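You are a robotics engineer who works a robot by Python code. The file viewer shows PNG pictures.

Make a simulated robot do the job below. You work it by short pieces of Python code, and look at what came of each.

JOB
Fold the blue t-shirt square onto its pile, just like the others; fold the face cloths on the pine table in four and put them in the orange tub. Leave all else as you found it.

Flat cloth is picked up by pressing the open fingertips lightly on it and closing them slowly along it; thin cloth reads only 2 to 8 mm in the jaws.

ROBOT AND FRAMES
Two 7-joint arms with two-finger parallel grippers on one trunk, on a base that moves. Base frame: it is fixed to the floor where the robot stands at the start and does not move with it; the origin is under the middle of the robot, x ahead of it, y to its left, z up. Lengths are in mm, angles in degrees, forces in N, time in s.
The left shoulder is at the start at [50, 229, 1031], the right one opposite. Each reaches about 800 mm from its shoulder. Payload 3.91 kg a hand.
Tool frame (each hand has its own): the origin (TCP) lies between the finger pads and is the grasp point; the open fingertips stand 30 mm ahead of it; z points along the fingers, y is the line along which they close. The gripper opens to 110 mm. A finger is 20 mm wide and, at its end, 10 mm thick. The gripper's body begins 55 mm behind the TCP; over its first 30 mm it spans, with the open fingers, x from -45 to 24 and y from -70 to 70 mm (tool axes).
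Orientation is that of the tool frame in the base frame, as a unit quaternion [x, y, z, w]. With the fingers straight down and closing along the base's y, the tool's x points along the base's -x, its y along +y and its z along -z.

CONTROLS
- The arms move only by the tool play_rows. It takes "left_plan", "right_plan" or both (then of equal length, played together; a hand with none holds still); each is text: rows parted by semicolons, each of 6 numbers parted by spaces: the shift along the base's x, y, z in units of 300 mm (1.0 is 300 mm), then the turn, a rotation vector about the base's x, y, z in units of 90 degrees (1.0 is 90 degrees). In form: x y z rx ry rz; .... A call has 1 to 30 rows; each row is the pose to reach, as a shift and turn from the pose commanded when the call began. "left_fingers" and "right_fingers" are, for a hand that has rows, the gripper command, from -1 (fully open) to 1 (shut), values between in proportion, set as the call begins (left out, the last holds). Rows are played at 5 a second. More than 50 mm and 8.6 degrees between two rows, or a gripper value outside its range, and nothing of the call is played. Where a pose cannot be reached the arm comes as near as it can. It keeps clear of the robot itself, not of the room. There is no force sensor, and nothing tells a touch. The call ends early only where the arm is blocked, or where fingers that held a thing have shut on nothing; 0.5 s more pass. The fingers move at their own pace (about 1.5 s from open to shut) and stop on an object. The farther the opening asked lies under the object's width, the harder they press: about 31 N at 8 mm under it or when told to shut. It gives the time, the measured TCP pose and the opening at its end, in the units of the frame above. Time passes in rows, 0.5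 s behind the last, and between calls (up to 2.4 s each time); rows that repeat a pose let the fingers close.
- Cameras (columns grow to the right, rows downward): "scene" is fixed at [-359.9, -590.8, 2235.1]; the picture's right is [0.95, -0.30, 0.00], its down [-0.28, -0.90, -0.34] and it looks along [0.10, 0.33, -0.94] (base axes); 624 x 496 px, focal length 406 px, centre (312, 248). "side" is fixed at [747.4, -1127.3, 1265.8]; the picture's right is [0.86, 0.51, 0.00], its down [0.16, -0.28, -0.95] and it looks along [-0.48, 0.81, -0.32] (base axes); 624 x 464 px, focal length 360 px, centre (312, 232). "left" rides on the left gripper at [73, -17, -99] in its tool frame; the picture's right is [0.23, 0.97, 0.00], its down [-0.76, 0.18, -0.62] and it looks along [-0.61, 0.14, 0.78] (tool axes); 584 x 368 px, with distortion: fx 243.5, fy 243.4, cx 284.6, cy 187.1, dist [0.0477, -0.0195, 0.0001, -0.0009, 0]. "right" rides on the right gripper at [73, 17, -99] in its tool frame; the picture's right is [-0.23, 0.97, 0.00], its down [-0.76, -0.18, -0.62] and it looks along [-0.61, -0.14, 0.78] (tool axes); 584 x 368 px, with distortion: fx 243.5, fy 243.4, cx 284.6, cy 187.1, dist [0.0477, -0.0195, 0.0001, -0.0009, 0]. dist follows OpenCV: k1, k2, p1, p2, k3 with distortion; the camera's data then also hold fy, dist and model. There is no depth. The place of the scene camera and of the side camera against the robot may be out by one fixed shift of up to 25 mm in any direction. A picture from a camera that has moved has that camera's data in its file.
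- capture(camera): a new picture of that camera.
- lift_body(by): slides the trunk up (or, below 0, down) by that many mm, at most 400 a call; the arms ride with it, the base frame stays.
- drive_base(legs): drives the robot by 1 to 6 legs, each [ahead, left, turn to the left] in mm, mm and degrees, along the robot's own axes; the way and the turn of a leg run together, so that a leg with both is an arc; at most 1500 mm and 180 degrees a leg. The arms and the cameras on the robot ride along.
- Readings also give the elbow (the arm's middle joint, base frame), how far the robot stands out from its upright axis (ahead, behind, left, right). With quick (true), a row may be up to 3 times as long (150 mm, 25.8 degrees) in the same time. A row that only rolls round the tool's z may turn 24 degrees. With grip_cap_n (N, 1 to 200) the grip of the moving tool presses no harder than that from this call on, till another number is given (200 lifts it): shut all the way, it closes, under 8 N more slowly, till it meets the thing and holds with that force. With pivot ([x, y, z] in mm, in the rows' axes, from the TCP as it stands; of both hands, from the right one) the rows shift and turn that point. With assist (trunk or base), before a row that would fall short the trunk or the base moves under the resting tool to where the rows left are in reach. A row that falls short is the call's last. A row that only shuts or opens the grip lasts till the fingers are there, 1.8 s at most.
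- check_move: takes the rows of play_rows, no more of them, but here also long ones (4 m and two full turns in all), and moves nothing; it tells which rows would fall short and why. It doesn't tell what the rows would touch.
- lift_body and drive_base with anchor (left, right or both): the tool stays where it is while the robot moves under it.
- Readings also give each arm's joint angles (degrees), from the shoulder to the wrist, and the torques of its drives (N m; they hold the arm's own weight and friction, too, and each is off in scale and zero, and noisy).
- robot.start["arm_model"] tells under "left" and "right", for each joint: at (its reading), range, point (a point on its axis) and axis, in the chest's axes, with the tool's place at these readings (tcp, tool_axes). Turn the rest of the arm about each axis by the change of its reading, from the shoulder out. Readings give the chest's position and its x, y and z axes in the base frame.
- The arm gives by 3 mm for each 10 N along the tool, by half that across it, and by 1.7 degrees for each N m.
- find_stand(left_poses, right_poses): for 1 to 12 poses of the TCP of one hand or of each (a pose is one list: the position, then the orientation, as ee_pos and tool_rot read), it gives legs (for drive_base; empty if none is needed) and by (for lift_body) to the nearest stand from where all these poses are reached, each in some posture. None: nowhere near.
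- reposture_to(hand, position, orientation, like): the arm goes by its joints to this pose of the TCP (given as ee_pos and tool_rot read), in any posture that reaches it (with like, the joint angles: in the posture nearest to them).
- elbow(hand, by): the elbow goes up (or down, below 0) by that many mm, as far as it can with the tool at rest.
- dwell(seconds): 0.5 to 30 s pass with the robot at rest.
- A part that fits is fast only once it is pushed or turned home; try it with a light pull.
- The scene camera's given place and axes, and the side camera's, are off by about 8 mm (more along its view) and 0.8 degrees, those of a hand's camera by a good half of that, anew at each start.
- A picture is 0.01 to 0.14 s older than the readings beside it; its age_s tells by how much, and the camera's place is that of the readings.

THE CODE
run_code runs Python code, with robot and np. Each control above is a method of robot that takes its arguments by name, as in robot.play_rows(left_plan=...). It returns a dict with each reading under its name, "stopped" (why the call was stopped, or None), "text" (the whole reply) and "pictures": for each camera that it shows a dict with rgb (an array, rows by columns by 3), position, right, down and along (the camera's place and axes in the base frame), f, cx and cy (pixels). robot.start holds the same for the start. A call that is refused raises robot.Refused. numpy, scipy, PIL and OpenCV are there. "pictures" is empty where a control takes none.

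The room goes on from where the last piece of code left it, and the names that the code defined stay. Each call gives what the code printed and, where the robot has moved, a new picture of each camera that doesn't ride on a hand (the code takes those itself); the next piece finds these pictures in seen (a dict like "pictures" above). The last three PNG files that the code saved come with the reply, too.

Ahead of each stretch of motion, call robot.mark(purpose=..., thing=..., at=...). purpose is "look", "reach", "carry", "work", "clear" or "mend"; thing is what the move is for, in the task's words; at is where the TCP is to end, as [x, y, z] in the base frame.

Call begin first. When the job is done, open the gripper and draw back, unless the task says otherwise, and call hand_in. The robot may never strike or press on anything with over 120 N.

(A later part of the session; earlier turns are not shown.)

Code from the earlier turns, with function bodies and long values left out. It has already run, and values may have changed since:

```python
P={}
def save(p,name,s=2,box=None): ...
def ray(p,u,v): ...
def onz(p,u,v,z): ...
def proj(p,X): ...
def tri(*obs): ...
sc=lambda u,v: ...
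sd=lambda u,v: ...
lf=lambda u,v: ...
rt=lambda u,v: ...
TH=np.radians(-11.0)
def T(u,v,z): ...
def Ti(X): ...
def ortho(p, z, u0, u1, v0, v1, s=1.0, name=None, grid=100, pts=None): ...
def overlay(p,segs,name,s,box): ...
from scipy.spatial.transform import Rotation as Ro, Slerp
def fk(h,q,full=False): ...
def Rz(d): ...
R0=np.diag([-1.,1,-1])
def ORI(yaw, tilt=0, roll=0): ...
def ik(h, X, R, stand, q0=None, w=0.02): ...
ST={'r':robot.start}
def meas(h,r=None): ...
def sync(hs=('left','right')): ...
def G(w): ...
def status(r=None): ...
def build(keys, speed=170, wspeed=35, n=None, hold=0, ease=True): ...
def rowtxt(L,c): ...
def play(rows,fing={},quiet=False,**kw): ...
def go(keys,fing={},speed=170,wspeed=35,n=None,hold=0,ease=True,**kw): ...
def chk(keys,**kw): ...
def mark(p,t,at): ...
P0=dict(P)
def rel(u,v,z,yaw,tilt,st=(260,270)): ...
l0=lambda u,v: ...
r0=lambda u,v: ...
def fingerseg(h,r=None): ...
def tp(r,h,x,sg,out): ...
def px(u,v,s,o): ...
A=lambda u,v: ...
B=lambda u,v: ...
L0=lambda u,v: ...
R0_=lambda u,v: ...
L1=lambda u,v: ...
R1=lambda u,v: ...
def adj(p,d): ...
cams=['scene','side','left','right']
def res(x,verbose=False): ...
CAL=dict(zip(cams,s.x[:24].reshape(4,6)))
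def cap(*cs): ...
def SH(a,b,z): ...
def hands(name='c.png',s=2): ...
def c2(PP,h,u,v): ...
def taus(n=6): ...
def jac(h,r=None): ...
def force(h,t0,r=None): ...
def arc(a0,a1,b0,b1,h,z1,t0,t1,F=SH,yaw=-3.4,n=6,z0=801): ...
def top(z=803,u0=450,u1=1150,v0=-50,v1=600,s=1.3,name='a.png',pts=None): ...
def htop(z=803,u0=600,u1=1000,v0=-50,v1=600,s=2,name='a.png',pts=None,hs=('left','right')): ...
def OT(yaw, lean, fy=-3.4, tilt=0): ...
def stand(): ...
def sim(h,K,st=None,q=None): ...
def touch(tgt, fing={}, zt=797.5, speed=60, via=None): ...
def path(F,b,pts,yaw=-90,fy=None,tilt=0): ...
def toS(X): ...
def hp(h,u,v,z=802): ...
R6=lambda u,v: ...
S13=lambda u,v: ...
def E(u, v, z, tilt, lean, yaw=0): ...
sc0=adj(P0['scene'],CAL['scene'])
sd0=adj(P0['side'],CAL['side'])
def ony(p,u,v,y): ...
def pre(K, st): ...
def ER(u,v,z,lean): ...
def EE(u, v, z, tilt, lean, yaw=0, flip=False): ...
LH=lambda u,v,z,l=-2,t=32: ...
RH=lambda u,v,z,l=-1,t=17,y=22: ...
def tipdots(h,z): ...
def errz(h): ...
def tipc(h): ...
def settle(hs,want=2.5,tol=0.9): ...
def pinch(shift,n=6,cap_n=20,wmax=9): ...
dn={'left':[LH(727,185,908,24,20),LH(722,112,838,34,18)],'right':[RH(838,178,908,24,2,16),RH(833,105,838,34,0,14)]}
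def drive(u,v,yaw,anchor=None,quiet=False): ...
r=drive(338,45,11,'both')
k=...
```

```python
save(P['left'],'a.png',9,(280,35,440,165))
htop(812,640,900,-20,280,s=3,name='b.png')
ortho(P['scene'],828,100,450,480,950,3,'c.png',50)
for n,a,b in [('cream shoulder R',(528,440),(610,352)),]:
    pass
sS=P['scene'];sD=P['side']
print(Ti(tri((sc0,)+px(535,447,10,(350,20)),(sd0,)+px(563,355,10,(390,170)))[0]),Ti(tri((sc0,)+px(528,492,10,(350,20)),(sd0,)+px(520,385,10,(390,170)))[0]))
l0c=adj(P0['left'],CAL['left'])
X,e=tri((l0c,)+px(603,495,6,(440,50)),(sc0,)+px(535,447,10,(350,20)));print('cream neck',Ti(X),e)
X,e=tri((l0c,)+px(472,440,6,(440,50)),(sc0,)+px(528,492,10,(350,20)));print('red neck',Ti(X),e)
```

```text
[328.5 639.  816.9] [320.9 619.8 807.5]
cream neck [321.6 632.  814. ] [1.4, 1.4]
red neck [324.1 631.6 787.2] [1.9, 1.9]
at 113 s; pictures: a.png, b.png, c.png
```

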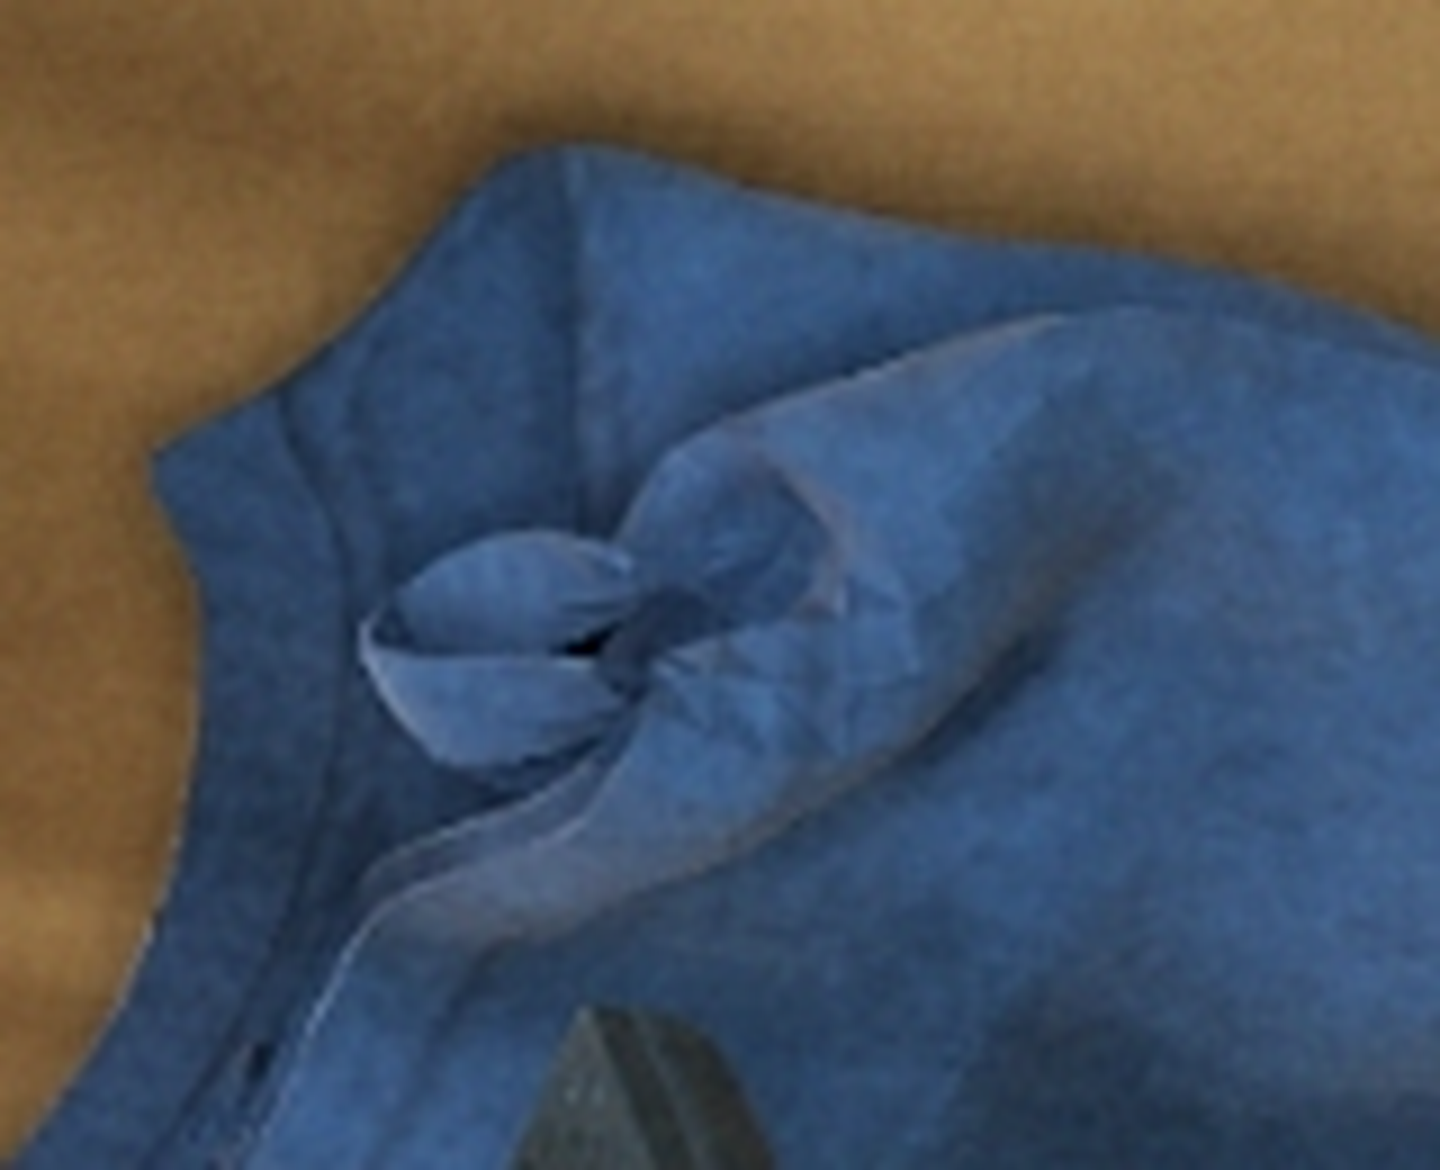

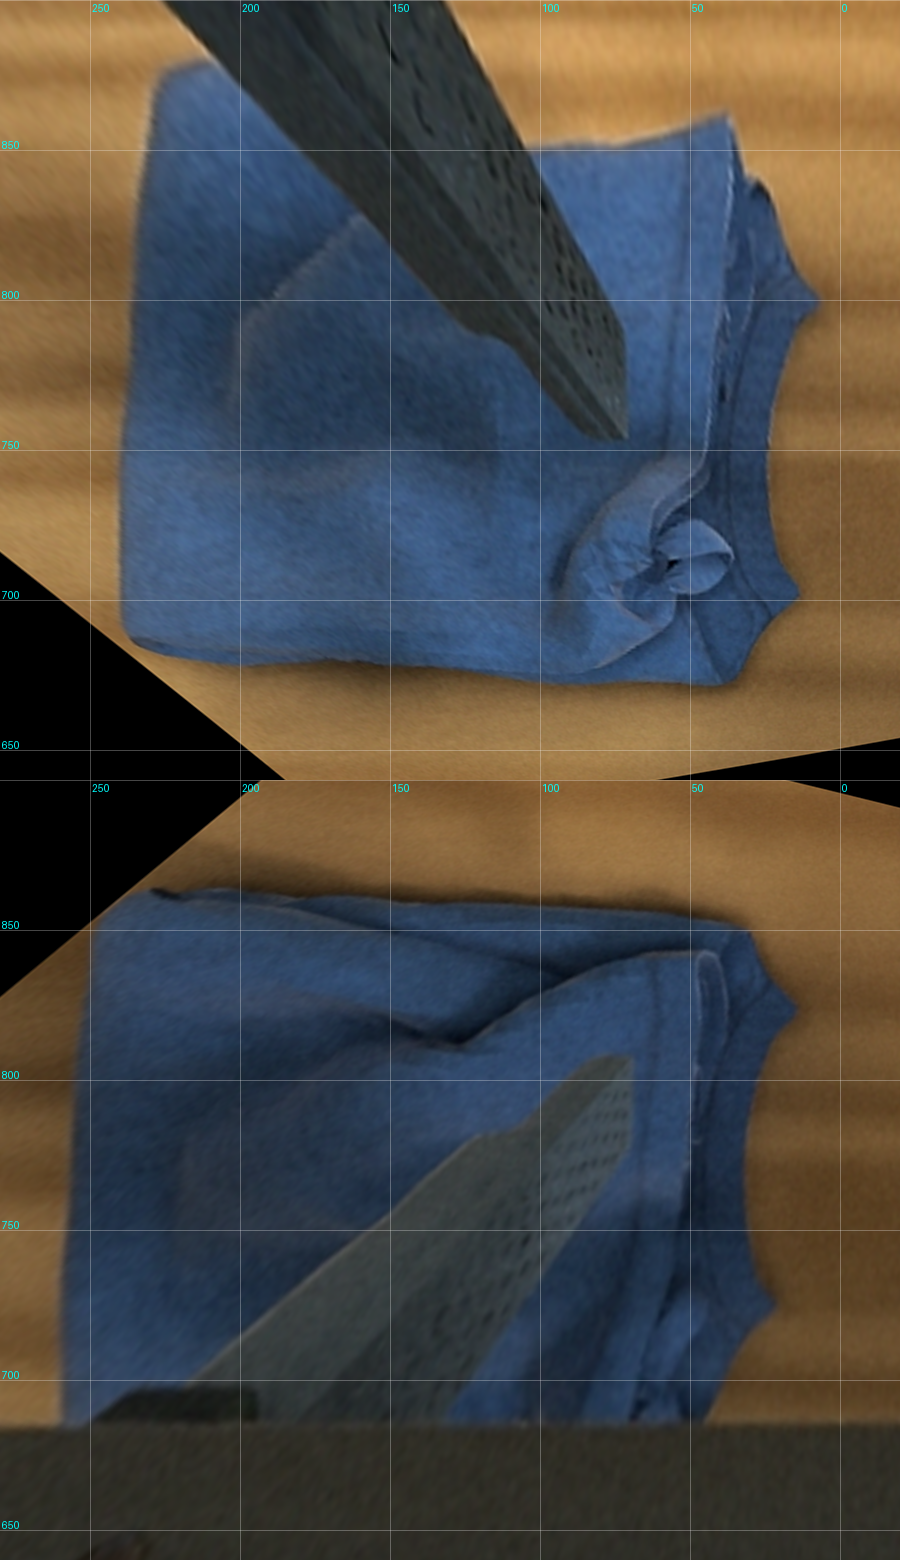

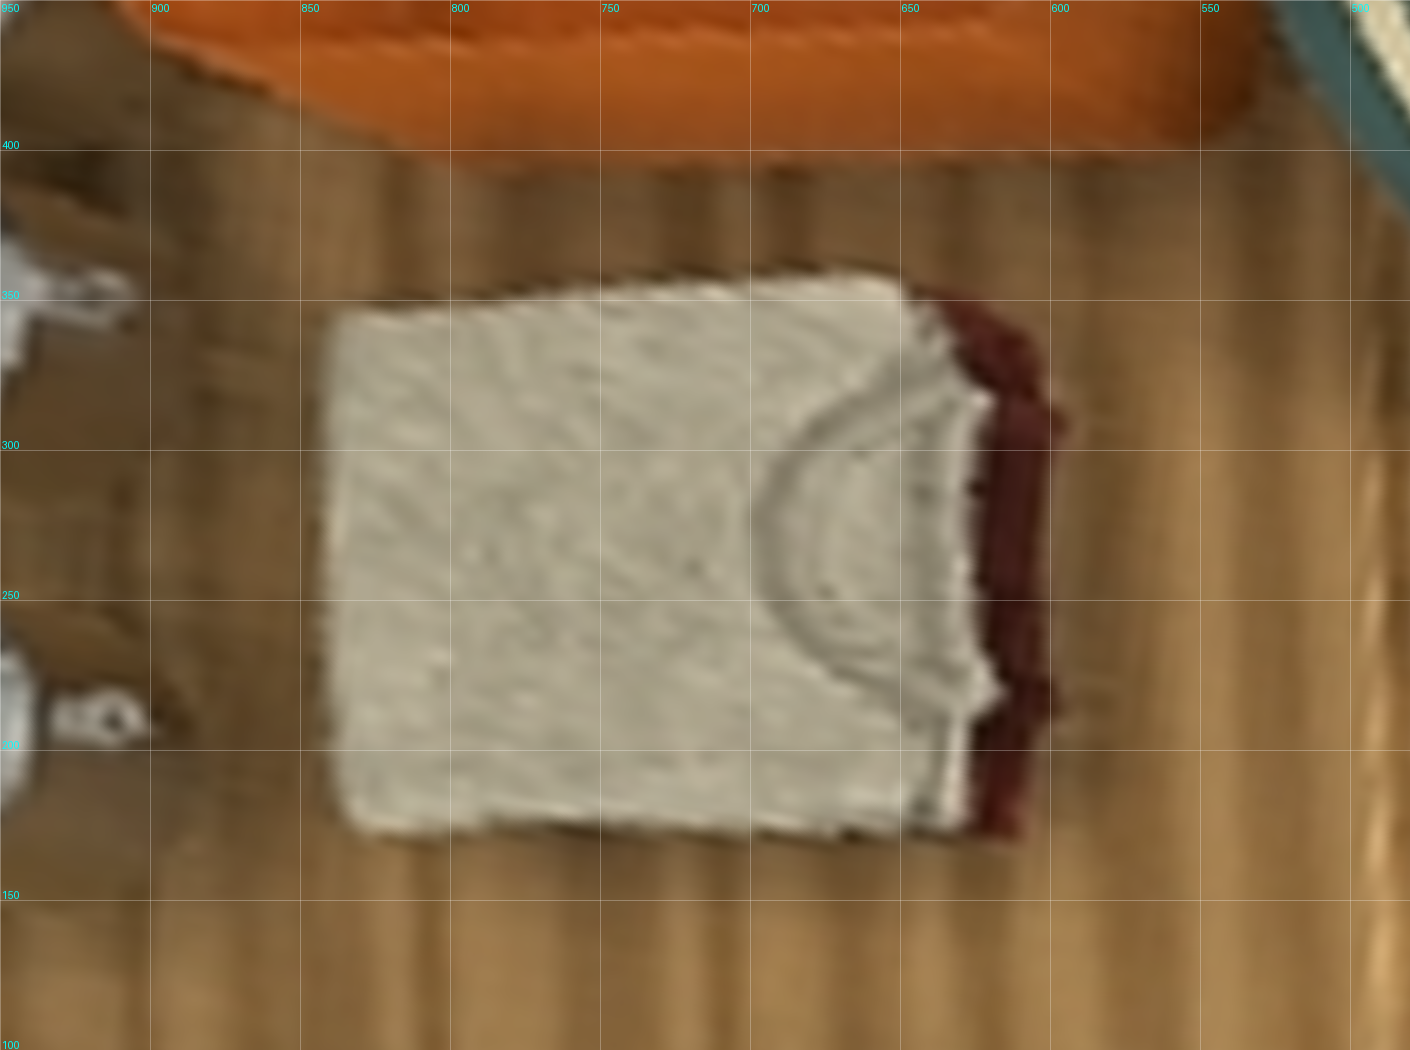

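```python
def SP(yaw,tilt,splay):
    # closing across the packet; fingers lean by tilt toward `yaw` (table frame); splay>0 moves the wrist to the left of that direction
    return Rz(np.degrees(TH)+yaw)@Ro.from_euler('y',-tilt,degrees=True).as_matrix()@Ro.from_euler('x',-splay,degrees=True).as_matrix()@R0
print(Ti(-220*SP(-93,-30,15)[:,2]),Ti(-220*SP(90,65,15)[:,2]))
ql=np.array([114,20,-110,80,100,-85,-20.]);qr=np.array([108,25,-103,110,-75,80,10.])
for st in [(338,0,-20,1031),(338,-60,-10,1031),(338,-100,0,1031),(338,-60,-10,1130)]:
  for t in (-25,-35):
    print(st,t);sim('left',[(T(824,66,806),SP(-93,t,15))],st,ql);sim('right',[(T(702,70,806),SP(-93,t,-15))],st,qr)
st=(215,100,82,1031)
print('place')
sim('left',[(T(205,850,1020),SP(90,50,15)),(T(205,675,845),SP(90,65,25))],st,np.array([110,30,-100,80,60,-50,30.]))
sim('right',[(T(327,850,1020),SP(90,50,-15)),(T(327,675,845),SP(90,65,-5))],st,np.array([110,30,-100,80,-100,60,-80.]))
```

```text
[  51.3 -109.1  184. ] [ -56.9 -192.6   89.8]
(338, 0, -20, 1031) -25
left [824.  66. 806.] [ 106.   29. -120.   87.  111.  -98.  -19.] 0.0 0.0 [ 764.6  234.6 1096.9]
right [702.  70. 806.] [  96.   -2. -100.  106. -106.   55.   11.] 0.0 0.0 [ 606.3 -309.2 1059.4]
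(338, 0, -20, 1031) -35
left [824.  66. 806.] [ 104.   23. -122.   82.  110. -104.  -17.] 0.0 0.0 [ 767.6  198.4 1093.4]
right [702.  70. 806.] [  89.    5.  -99.  110. -113.   48.   12.] 0.0 0.0 [ 596.7 -343.2 1023.9]
(338, -60, -10, 1031) -25
left [824.  66. 806.] [ 105.   24. -119.   82.  108.  -99.  -28.] 0.0 0.0 [ 725.4  215.  1094.8]
right [702.  70. 806.] [  96.   -3. -101.  105. -109.   58.   22.] 0.0 0.0 [ 656.2 -310.4 1061.3]
(338, -60, -10, 1031) -35
left [824.  66. 806.] [ 104.   17. -122.   78.  107. -104.  -25.] 0.0 0.0 [ 730.7  180.6 1091.6]
right [702.  70. 806.] [  89.    3.  -98.  110. -120.   53.   25.] 0.0 0.0 [ 653.5 -346.3 1020.5]
(338, -100, 0, 1031) -25
left [824.  66. 806.] [ 102.   15. -117.   73.  105. -100.  -37.] 0.0 0.0 [ 687.3  189.5 1087.9]
right [702.  70. 806.] [  97.   -1. -101.  105. -112.   61.   30.] 0.0 0.0 [ 696.1 -305.2 1062.4]
(338, -100, 0, 1031) -35
left [824.  66. 806.] [ 102.    8. -120.   70.  103. -105.  -34.] 0.0 0.0 [ 692.8  157.1 1084. ]
right [702.  70. 806.] [  88.    6.  -98.  111. -124.   57.   34.] 0.0 0.0 [ 698.2 -340.9 1019.3]
(338, -60, -10, 1130) -25
left [824.  66. 806.] [  94.   21. -122.   77.  102.  -90.  -28.] 0.0 0.0 [ 734.7  198.3 1139.2]
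right [702.  70. 806.] [  83.   -4. -108.  100. -124.   54.   24.] 0.0 0.0 [ 654.5 -304.6 1084.2]
(338, -60, -10, 1130) -35
left [824.  66. 806.] [  92.   14. -125.   71.  101.  -96.  -25.] 0.0 0.0 [ 737.6  162.4 1131. ]
right [702.  70. 806.] [  74.    3. -104.  103. -135.   49.   23.] 0.0 0.0 [ 641.1 -343.1 1041.2]
place
left [ 205.  850. 1020.] [105.  22. -93.  62.  73. -55.  49.] 0.0 0.0 [ -61.4  477.5 1105.7]
left [205. 675. 845.] [ 70.  46. -87. 118.   8. -55.  89.] 0.0 0.0 [-179.9  426.   953.5]
right [ 327.  850. 1020.] [ 103.    6.  -90.   40.  -91.   49. -157.] 0.0 0.0 [ 500.7  416.1 1099.8]
right [327. 675. 845.] [ 114.   14. -136.  109. -162.   57.  -51.] 0.2 0.2 [ 550.9  389.9 1140.2]
at 113 s; pictures: none, as the robot has not moved
```

```python
mark('work','blue t-shirt',T(668,0,848))
kl=[LH(735,50,868,0,10),LH(752,72,845,0,8),LH(750,70,822,0,6),LH(712,34,818,0,6),LH(672,-2,815,0,6),LH(672,10,870,0,6)]
kr=[(T(830,-15,882),SP(-172,0,0)),(T(826,-45,884),SP(-160,0,0)),(T(820,-75,885),SP(-148,0,0)),(T(812,-110,885),SP(-130,0,0)),(T(800,-150,885),SP(-110,0,0)),(T(785,-170,885),SP(-95,0,0))]
k={'left':kl,'right':kr};chk(k,speed=110)
go(k,{'right':40},speed=110)
cap(*cams);save(P['left'],'a.png',2);save(P['side'],'b.png',10,(460,220,590,310))
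```

```text
every row is in reach
t 117.0 stopped None base [341.3, -21.8, -0.3] chest [ 338.    45.4 1030.4]
left tcp [668.8  10.4 899.8] tip [671.9  10.2 870. ] err [-0.1  0.2 -0. ] ang 0.1 w 66.0 q [111.8, -1.4, -97.0, 103.2, 104.0, -78.0, 87.6] tau [10.93, 3.1, 6.08, -2.49, -0.02, -0.12, -0.19] elb [ 632.2  306.3 1143. ]
right tcp [ 785.2 -170.3  914.7] tip [ 785.2 -170.3  884.7] err [ 0.2 -0.3 -0.3] ang 0.2 w 39.4 q [110.8, 66.3, -100.4, 114.7, -78.9, 94.4, -26.3] tau [9.39, -3.58, 5.01, -0.56, 0.23, 0.19, 0.08] elb [ 613.6 -416.6 1078. ]
at 117 s; pictures: scene, side, a.png, b.png
```

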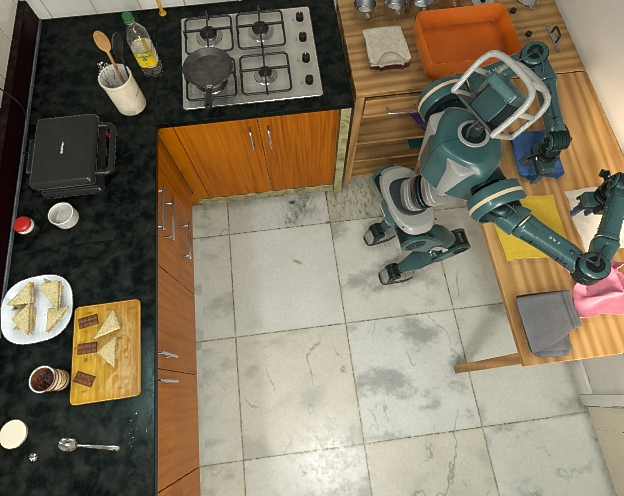

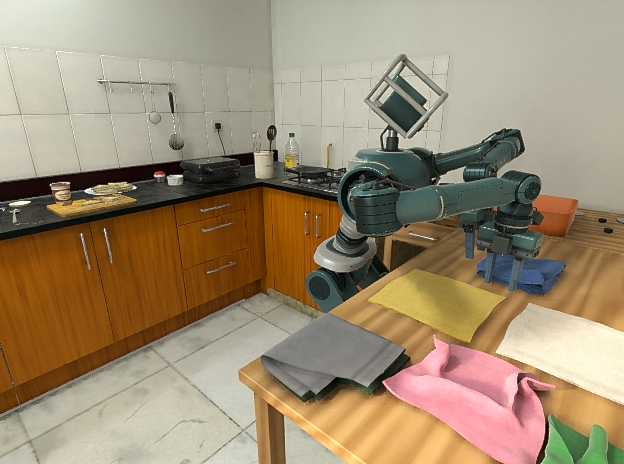

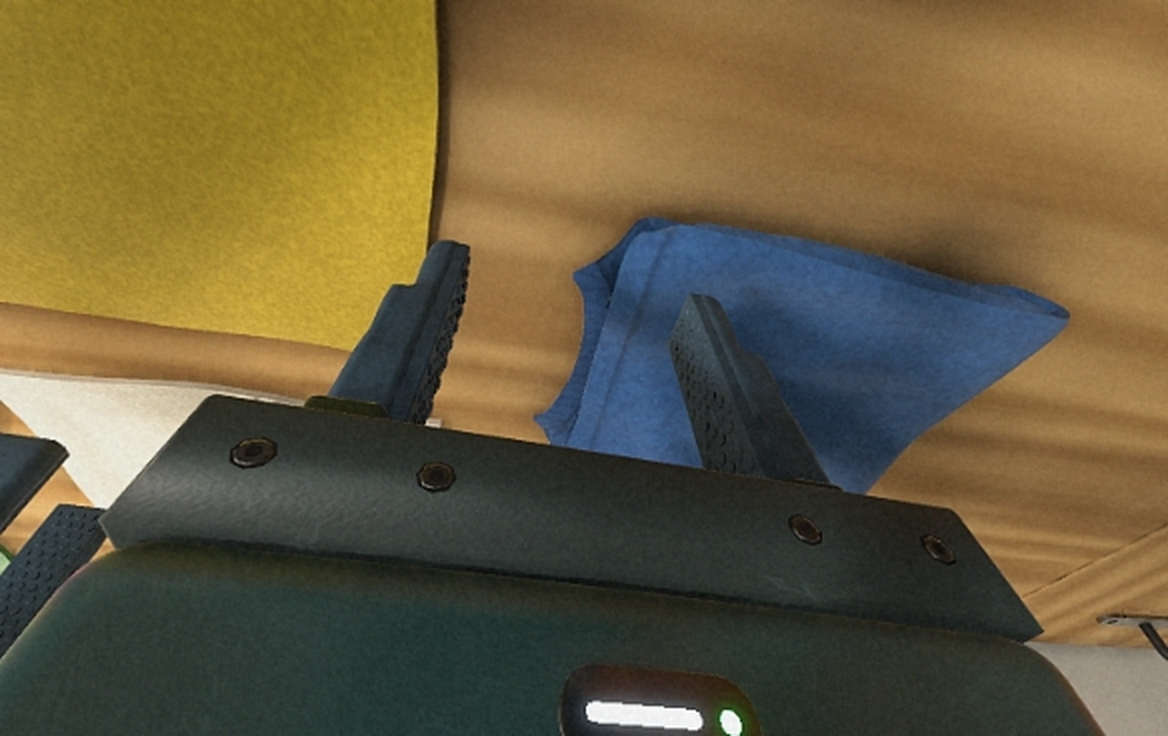

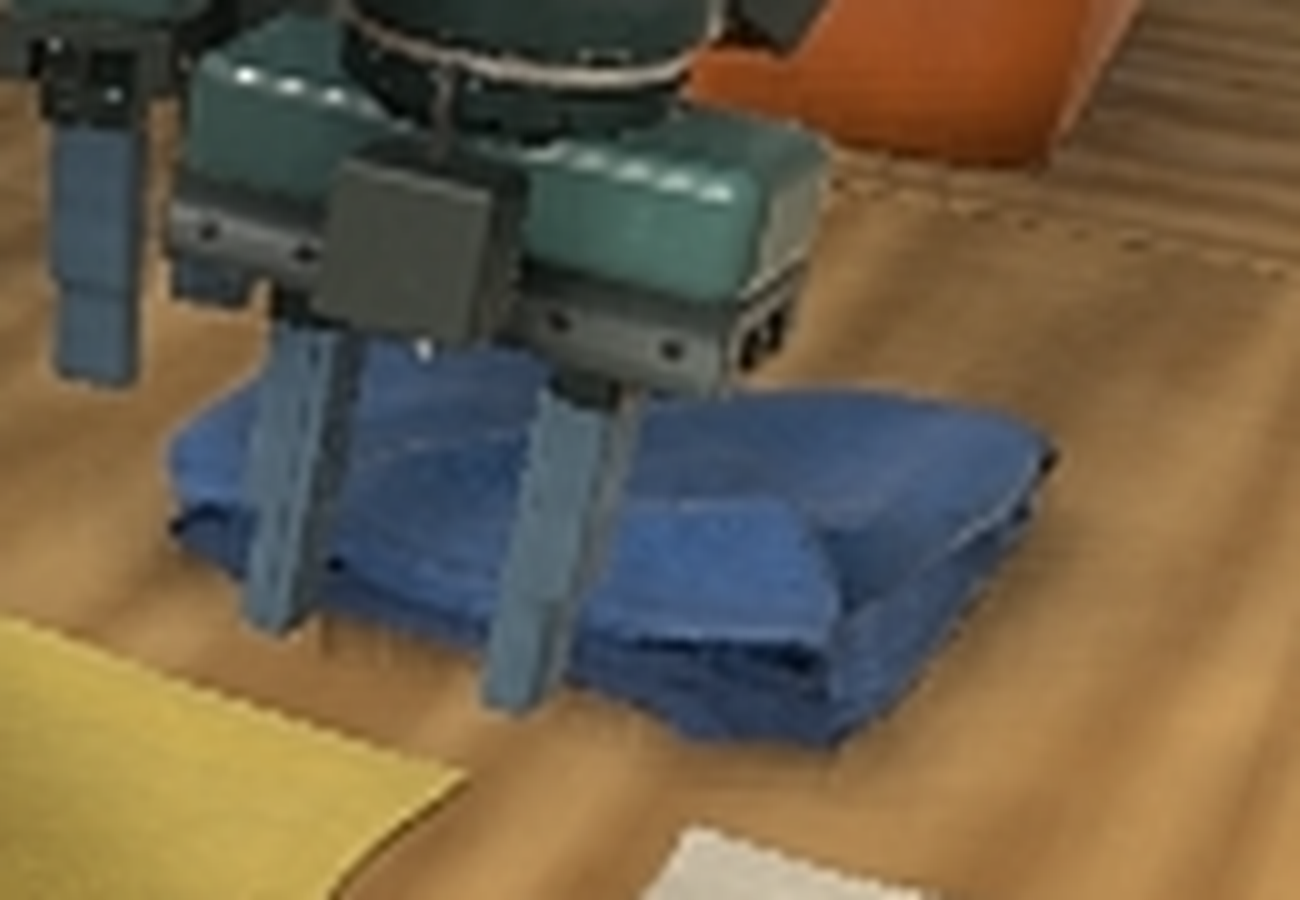

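```python
mark('reach','blue t-shirt',T(838,50,835))
k={'left':[(T(745,80,880),SP(-45,0,3)),(T(832,130,880),SP(-93,-5,6))],'right':[(T(760,-150,885),SP(-94,0,0)),(T(700,-40,880),SP(-93,-8,-4))]}
chk(k);go(k,{'left':42},wspeed=45,quiet=True)
r=drive(338,-35,-12,'both')
k={'left':[(T(836,72,850),SP(-93,-33,9))],'right':[(T(692,74,850),SP(-93,-33,-9))]}
chk(k)
if not r['stopped']: go(k,speed=120)
cap(*cams);hands();htop(810,630,900,-20,280,s=3,name='b.png',pts=tipdots('left',0)+tipdots('right',0))
```

```text
every row is in reach
t 124.0 stopped None base [326.6, -99.2, -23.0] chest [ 337.2  -33.1 1030.2]
left tcp [835.5 127.8 909.6] tip [832.6 130.5 879.9] err [0. 0. 0.] ang 0.0 w 43.9 q [104.6, 49.9, -97.5, 97.6, 101.9, -99.9, -33.3] tau [11.71, -0.59, 6.29, -1.64, 0.1, -0.26, -0.23] elb [ 683.5  357.1 1082.2]
right tcp [698.4 -43.2 909.3] tip [700.7 -39.1 879.7] err [0. 0. 0.] ang 0.0 w 39.4 q [106.5, 10.2, -93.6, 104.9, -77.7, 76.8, -4.5] tau [12.22, -0.01, 5.51, -0.89, -0.06, -0.03, 0.09] elb [ 621.8 -363.2 1115.9]
base [339.5 -35.1   0. ] -12.0 None
every row is in reach
t 125.8 stopped None base [326.6, -99.2, -23.0] chest [ 337.   -33.3 1030.1]
left tcp [839.7  55.3 875.4] tip [835.8  71.7 850.5] err [-0.2 -0.3  0.5] ang 0.1 w 43.9 q [108.3, 19.9, -117.3, 81.6, 104.8, -106.5, -24.1] tau [13.85, 0.56, 5.03, -2.65, -0.11, -0.79, -0.18] elb [ 730.7  208.2 1114. ]
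right tcp [686.1  58.2 874.8] tip [691.7  74.  849.9] err [-0.4  0.1 -0.1] ang 0.3 w 39.4 q [96.4, 5.5, -94.9, 109.4, -99.8, 52.5, 12.9] tau [12.15, -0.25, 5.81, 0.64, -0.07, -0.39, 0.14] elb [ 638.9 -341.6 1063.1]
at 126 s; pictures: scene, side, c.png, b.png
```

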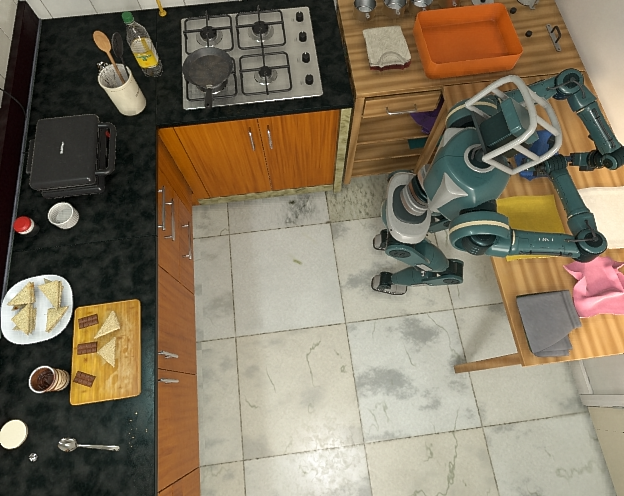

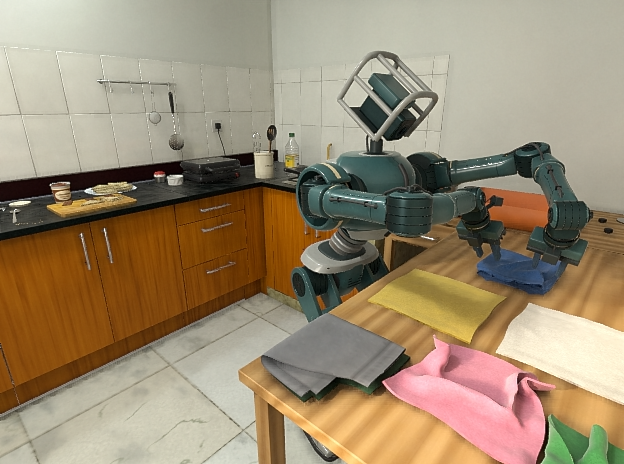

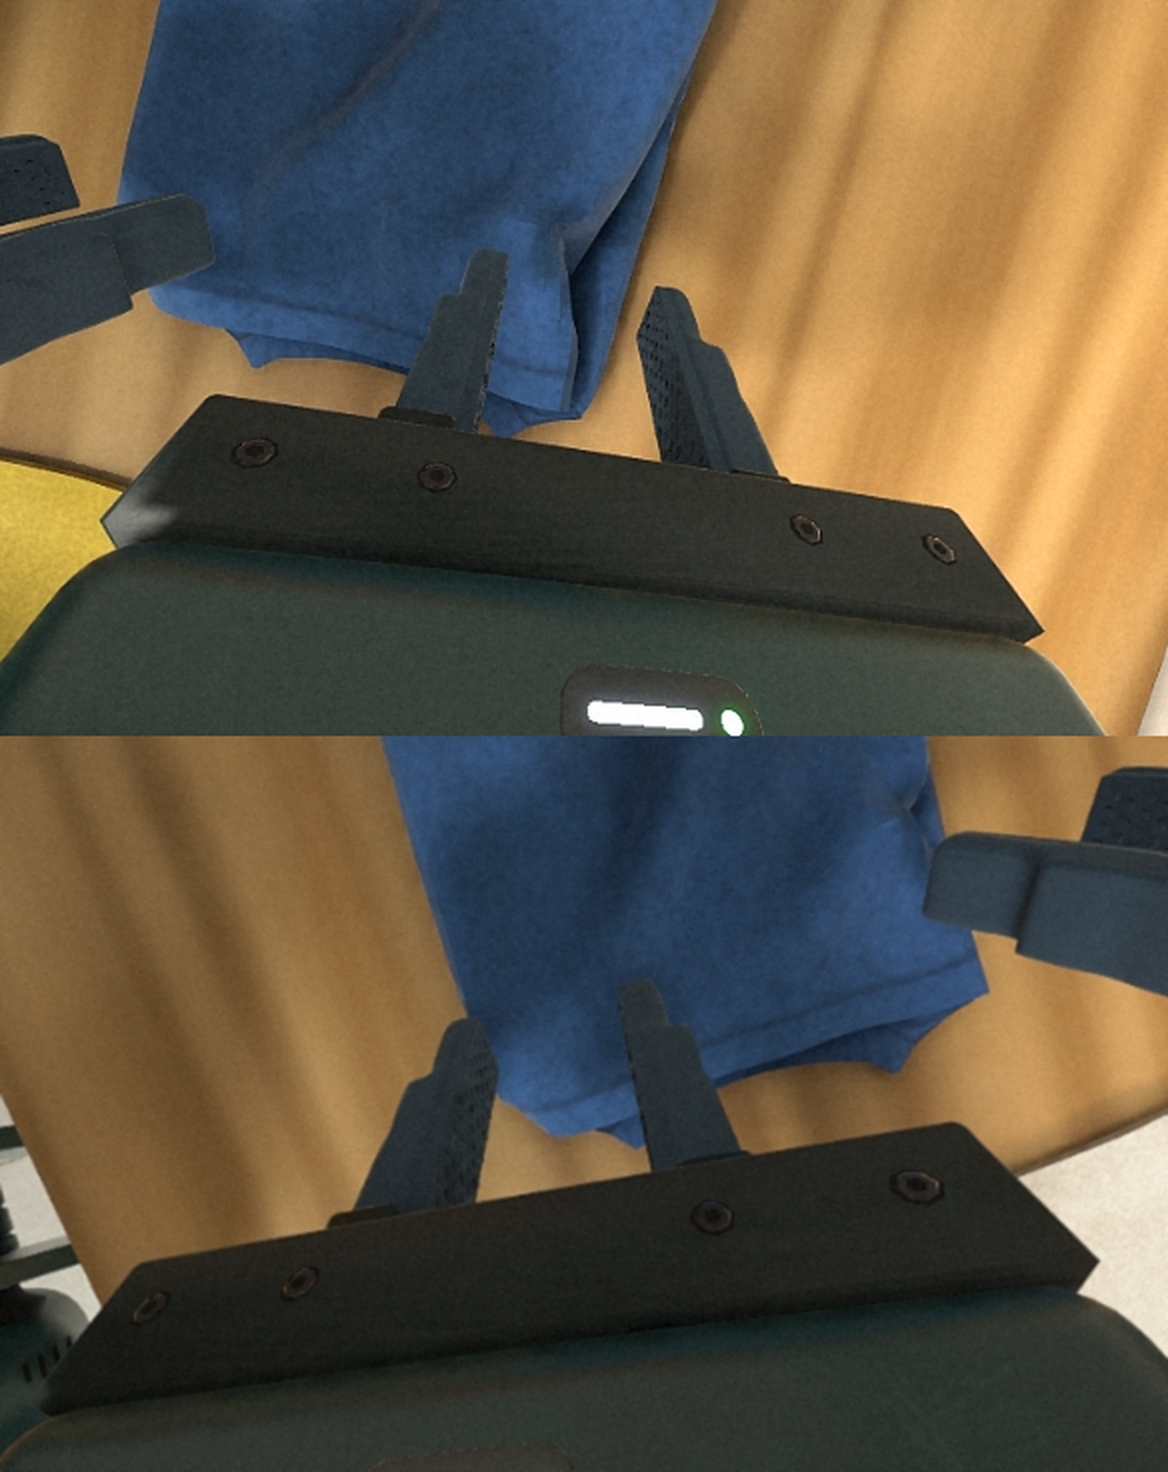

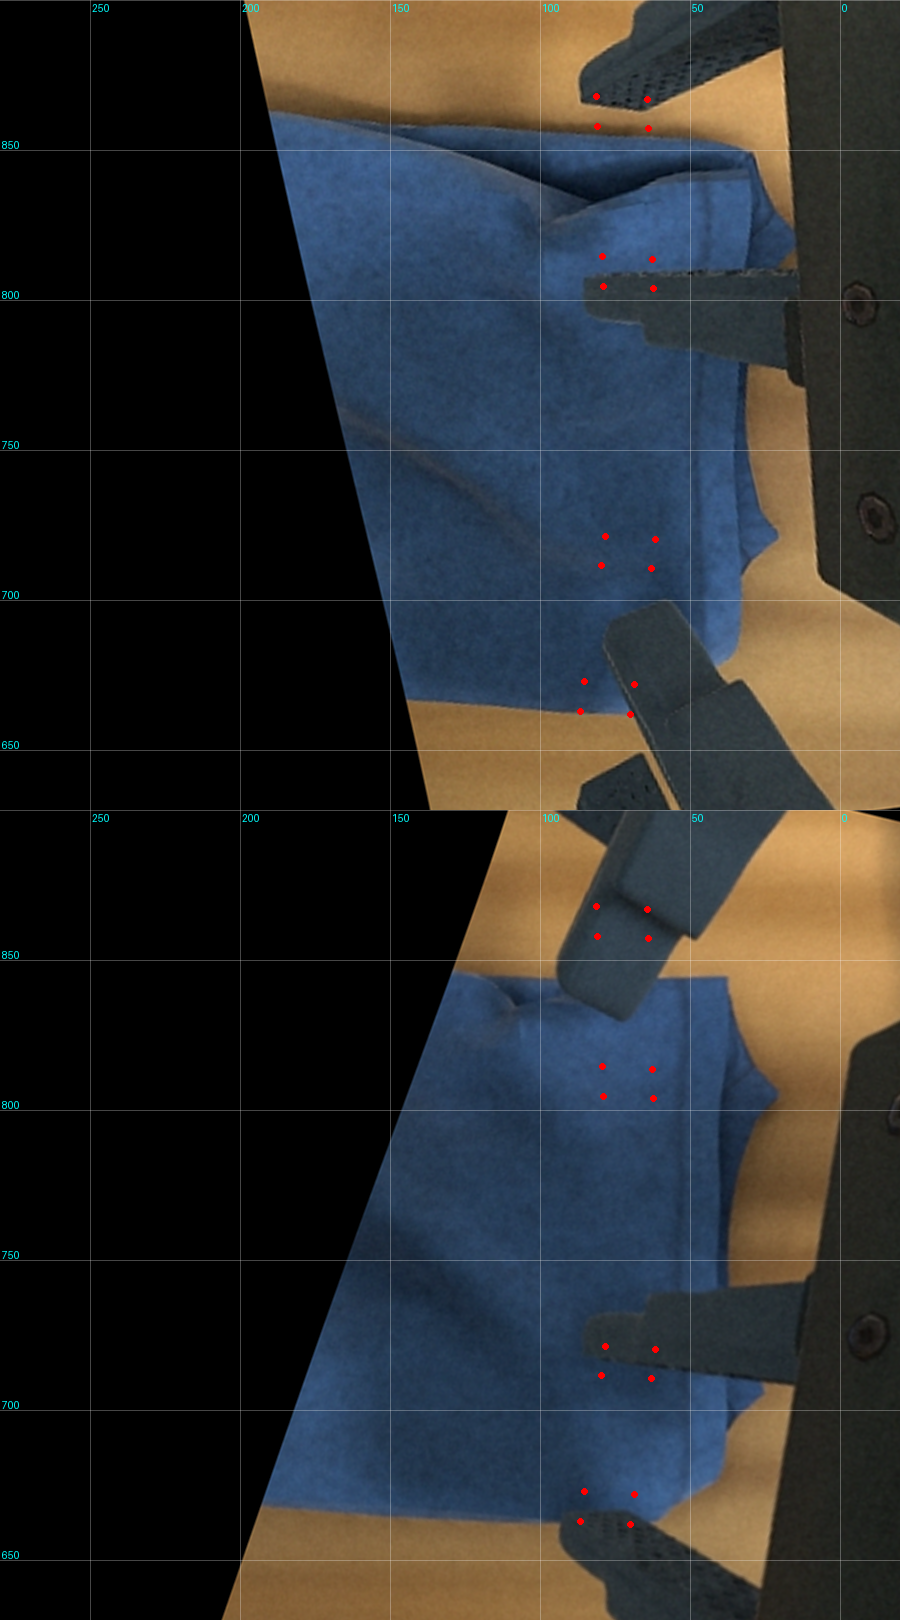

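```python
k={'left':[(T(837,70,830),SP(-93,-33,11)),(T(837,70,806),SP(-93,-33,11))],'right':[(T(680,76,832),SP(-93,-33,-11)),(T(680,76,806),SP(-93,-33,-11))]}
chk(k);go(k,speed=70)
settle(['left','right'],2.3)
cap('left','right');hands('b.png')
zl=tipc('left')[2];zr=tipc('right')[2]
k={'left':[(T(825,70,zl),SP(-93,-33,15))],'right':[(T(692,76,zr),SP(-93,-33,-15))]}
chk(k)
mark('work','blue t-shirt',T(830,52,830))
go(k,{'left':0,'right':0},n=7,ease=False,hold=1,grip_cap_n=30)
cap('left','right');hands()
```

```text
every row is in reach
t 127.0 stopped None base [326.6, -99.2, -23.0] chest [ 336.8  -33.5 1030.2]
left tcp [841.1  53.5 831.3] tip [836.1  69.9 806.7] err [-0.8 -0.2  0.6] ang 0.2 w 43.9 q [102.6, 18.5, -118.2, 78.4, 103.1, -104.1, -23.8] tau [14.13, 0.26, 5.01, -2.23, -0.06, -0.52, -0.19] elb [ 738.5  199.7 1086. ]
right tcp [672.7  60.8 833.1] tip [679.3  76.5 808.4] err [-0.8  0.5  2.4] ang 0.2 w 39.4 q [92.7, 4.2, -99.8, 112.2, -111.8, 50.8, 21.1] tau [9.94, -0.57, 3.98, 0.19, -0.04, -0.09, 0.15] elb [ 641.6 -334.8 1040.9]
press {'left': np.float64(1.8), 'right': np.float64(2.3)}
every row is in reach
t 129.6 stopped None base [326.6, -99.3, -23.0] chest [ 336.3  -33.6 1030.1]
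left tcp [832.6  53.4 830.8] tip [825.7  69.6 806.5] err [ 0.7 -0.5  3.5] ang 0.3 w 6.8 q [102.2, 18.2, -118.5, 77.1, 106.5, -105.3, -23.7] tau [10.62, 0.22, 3.47, -1.39, 0.31, 0.16, -0.22] elb [ 738.7  198.5 1084. ]
right tcp [681.7  61.2 834.7] tip [690.4  76.7 810.5] err [-1.7  0.6  4.4] ang 0.4 w 4.8 q [92.7, 3.7, -100.1, 112.4, -117.3, 52.0, 25.3] tau [8.61, -1.01, 1.85, 0.36, 0.1, 0.6, 0.12] elb [ 642.2 -332.6 1041.1]
at 130 s; pictures: scene, side, b.png, c.png
```

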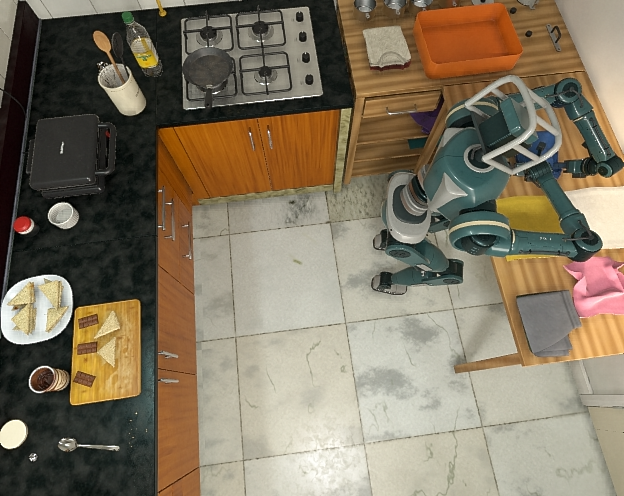

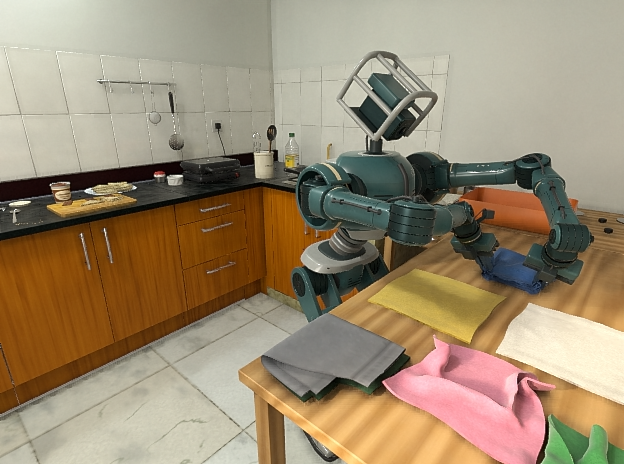

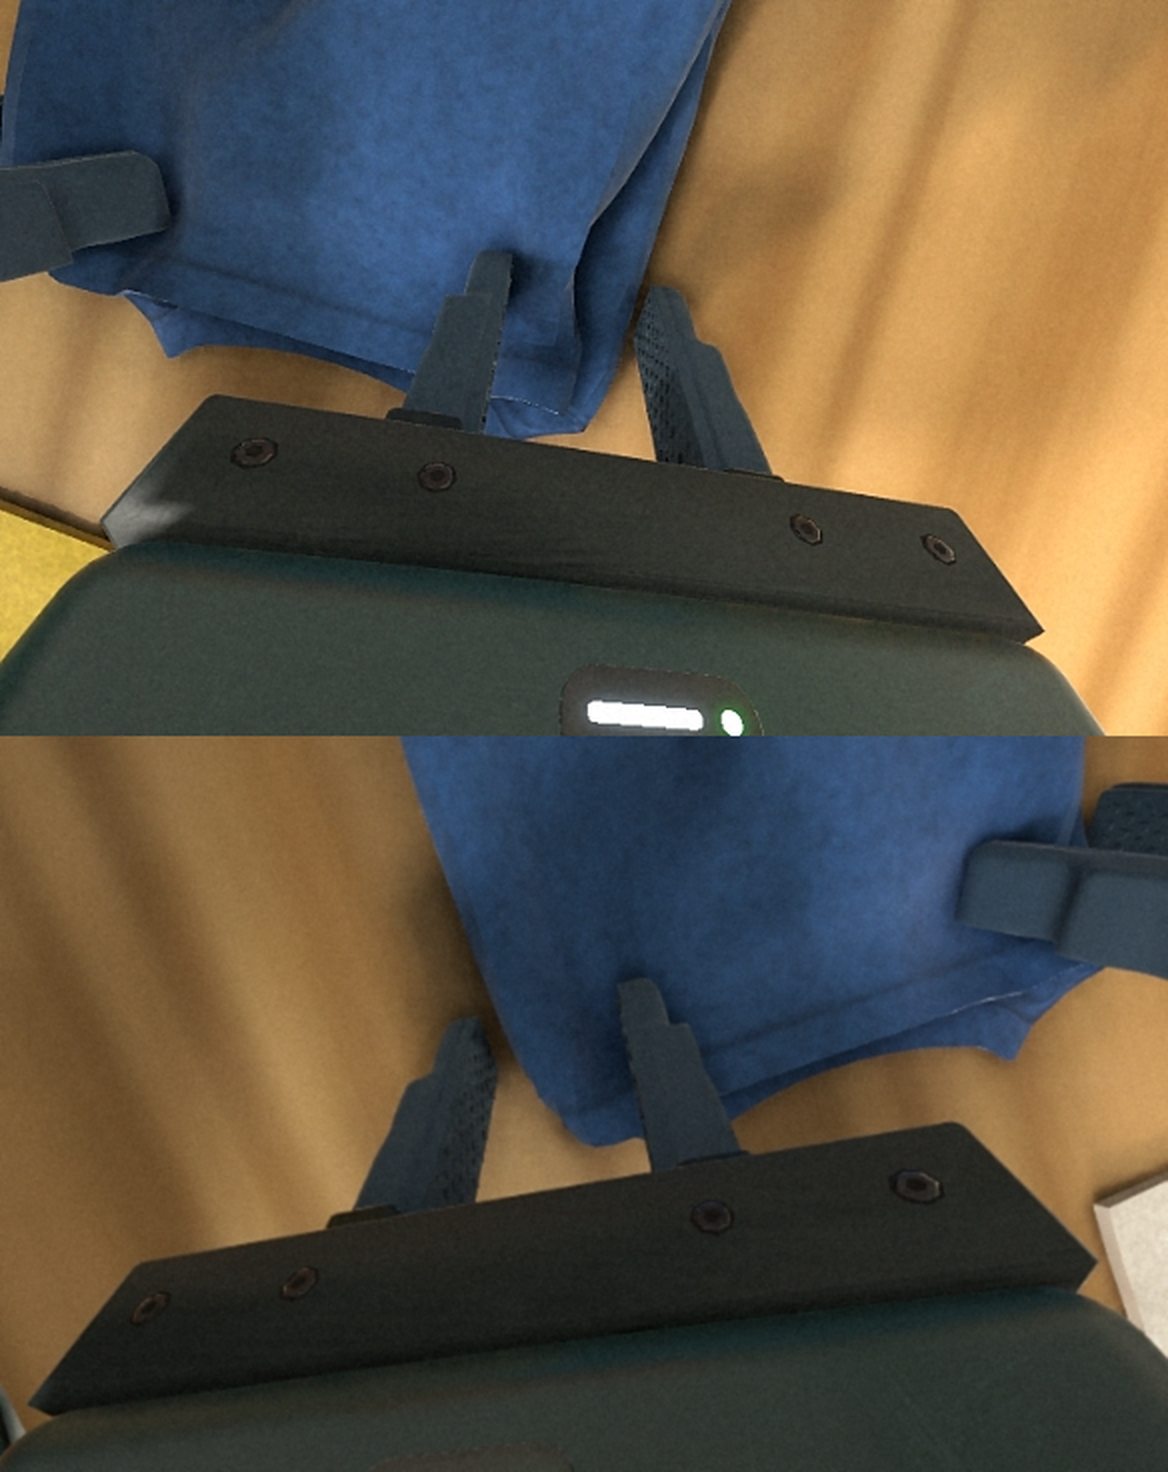

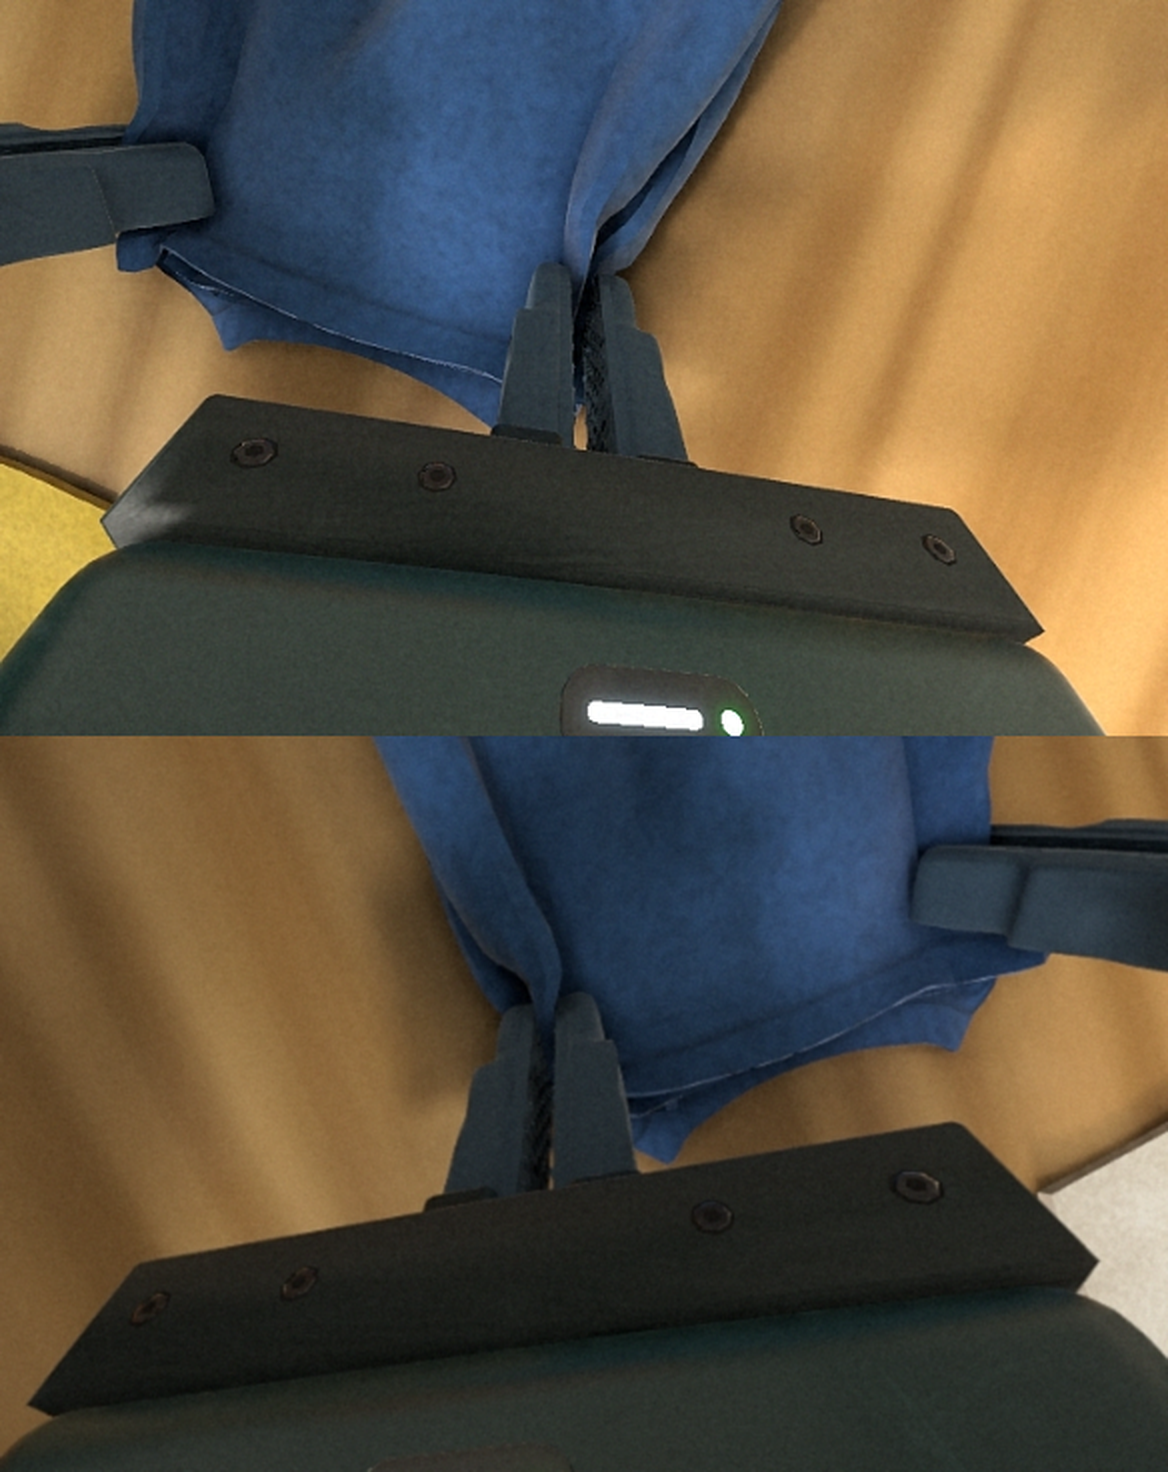

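```python
status()
cap('scene','side','left','right'); hands('h.png')
```

```text
t 129.6 stopped None base [326.6, -99.3, -23.0] chest [ 336.3  -33.6 1030.1]
left tcp [832.6  53.4 830.8] tip [825.7  69.6 806.5] err [ 0.7 -0.5  3.5] ang 0.3 w 6.8 q [102.2, 18.2, -118.5, 77.1, 106.5, -105.3, -23.7] tau [10.62, 0.22, 3.47, -1.39, 0.31, 0.16, -0.22] elb [ 738.7  198.5 1084. ]
right tcp [681.7  61.2 834.7] tip [690.4  76.7 810.5] err [-1.7  0.6  4.4] ang 0.4 w 4.8 q [92.7, 3.7, -100.1, 112.4, -117.3, 52.0, 25.3] tau [8.61, -1.01, 1.85, 0.36, 0.1, 0.6, 0.12] elb [ 642.2 -332.6 1041.1]
at 130 s; pictures: h.png
```

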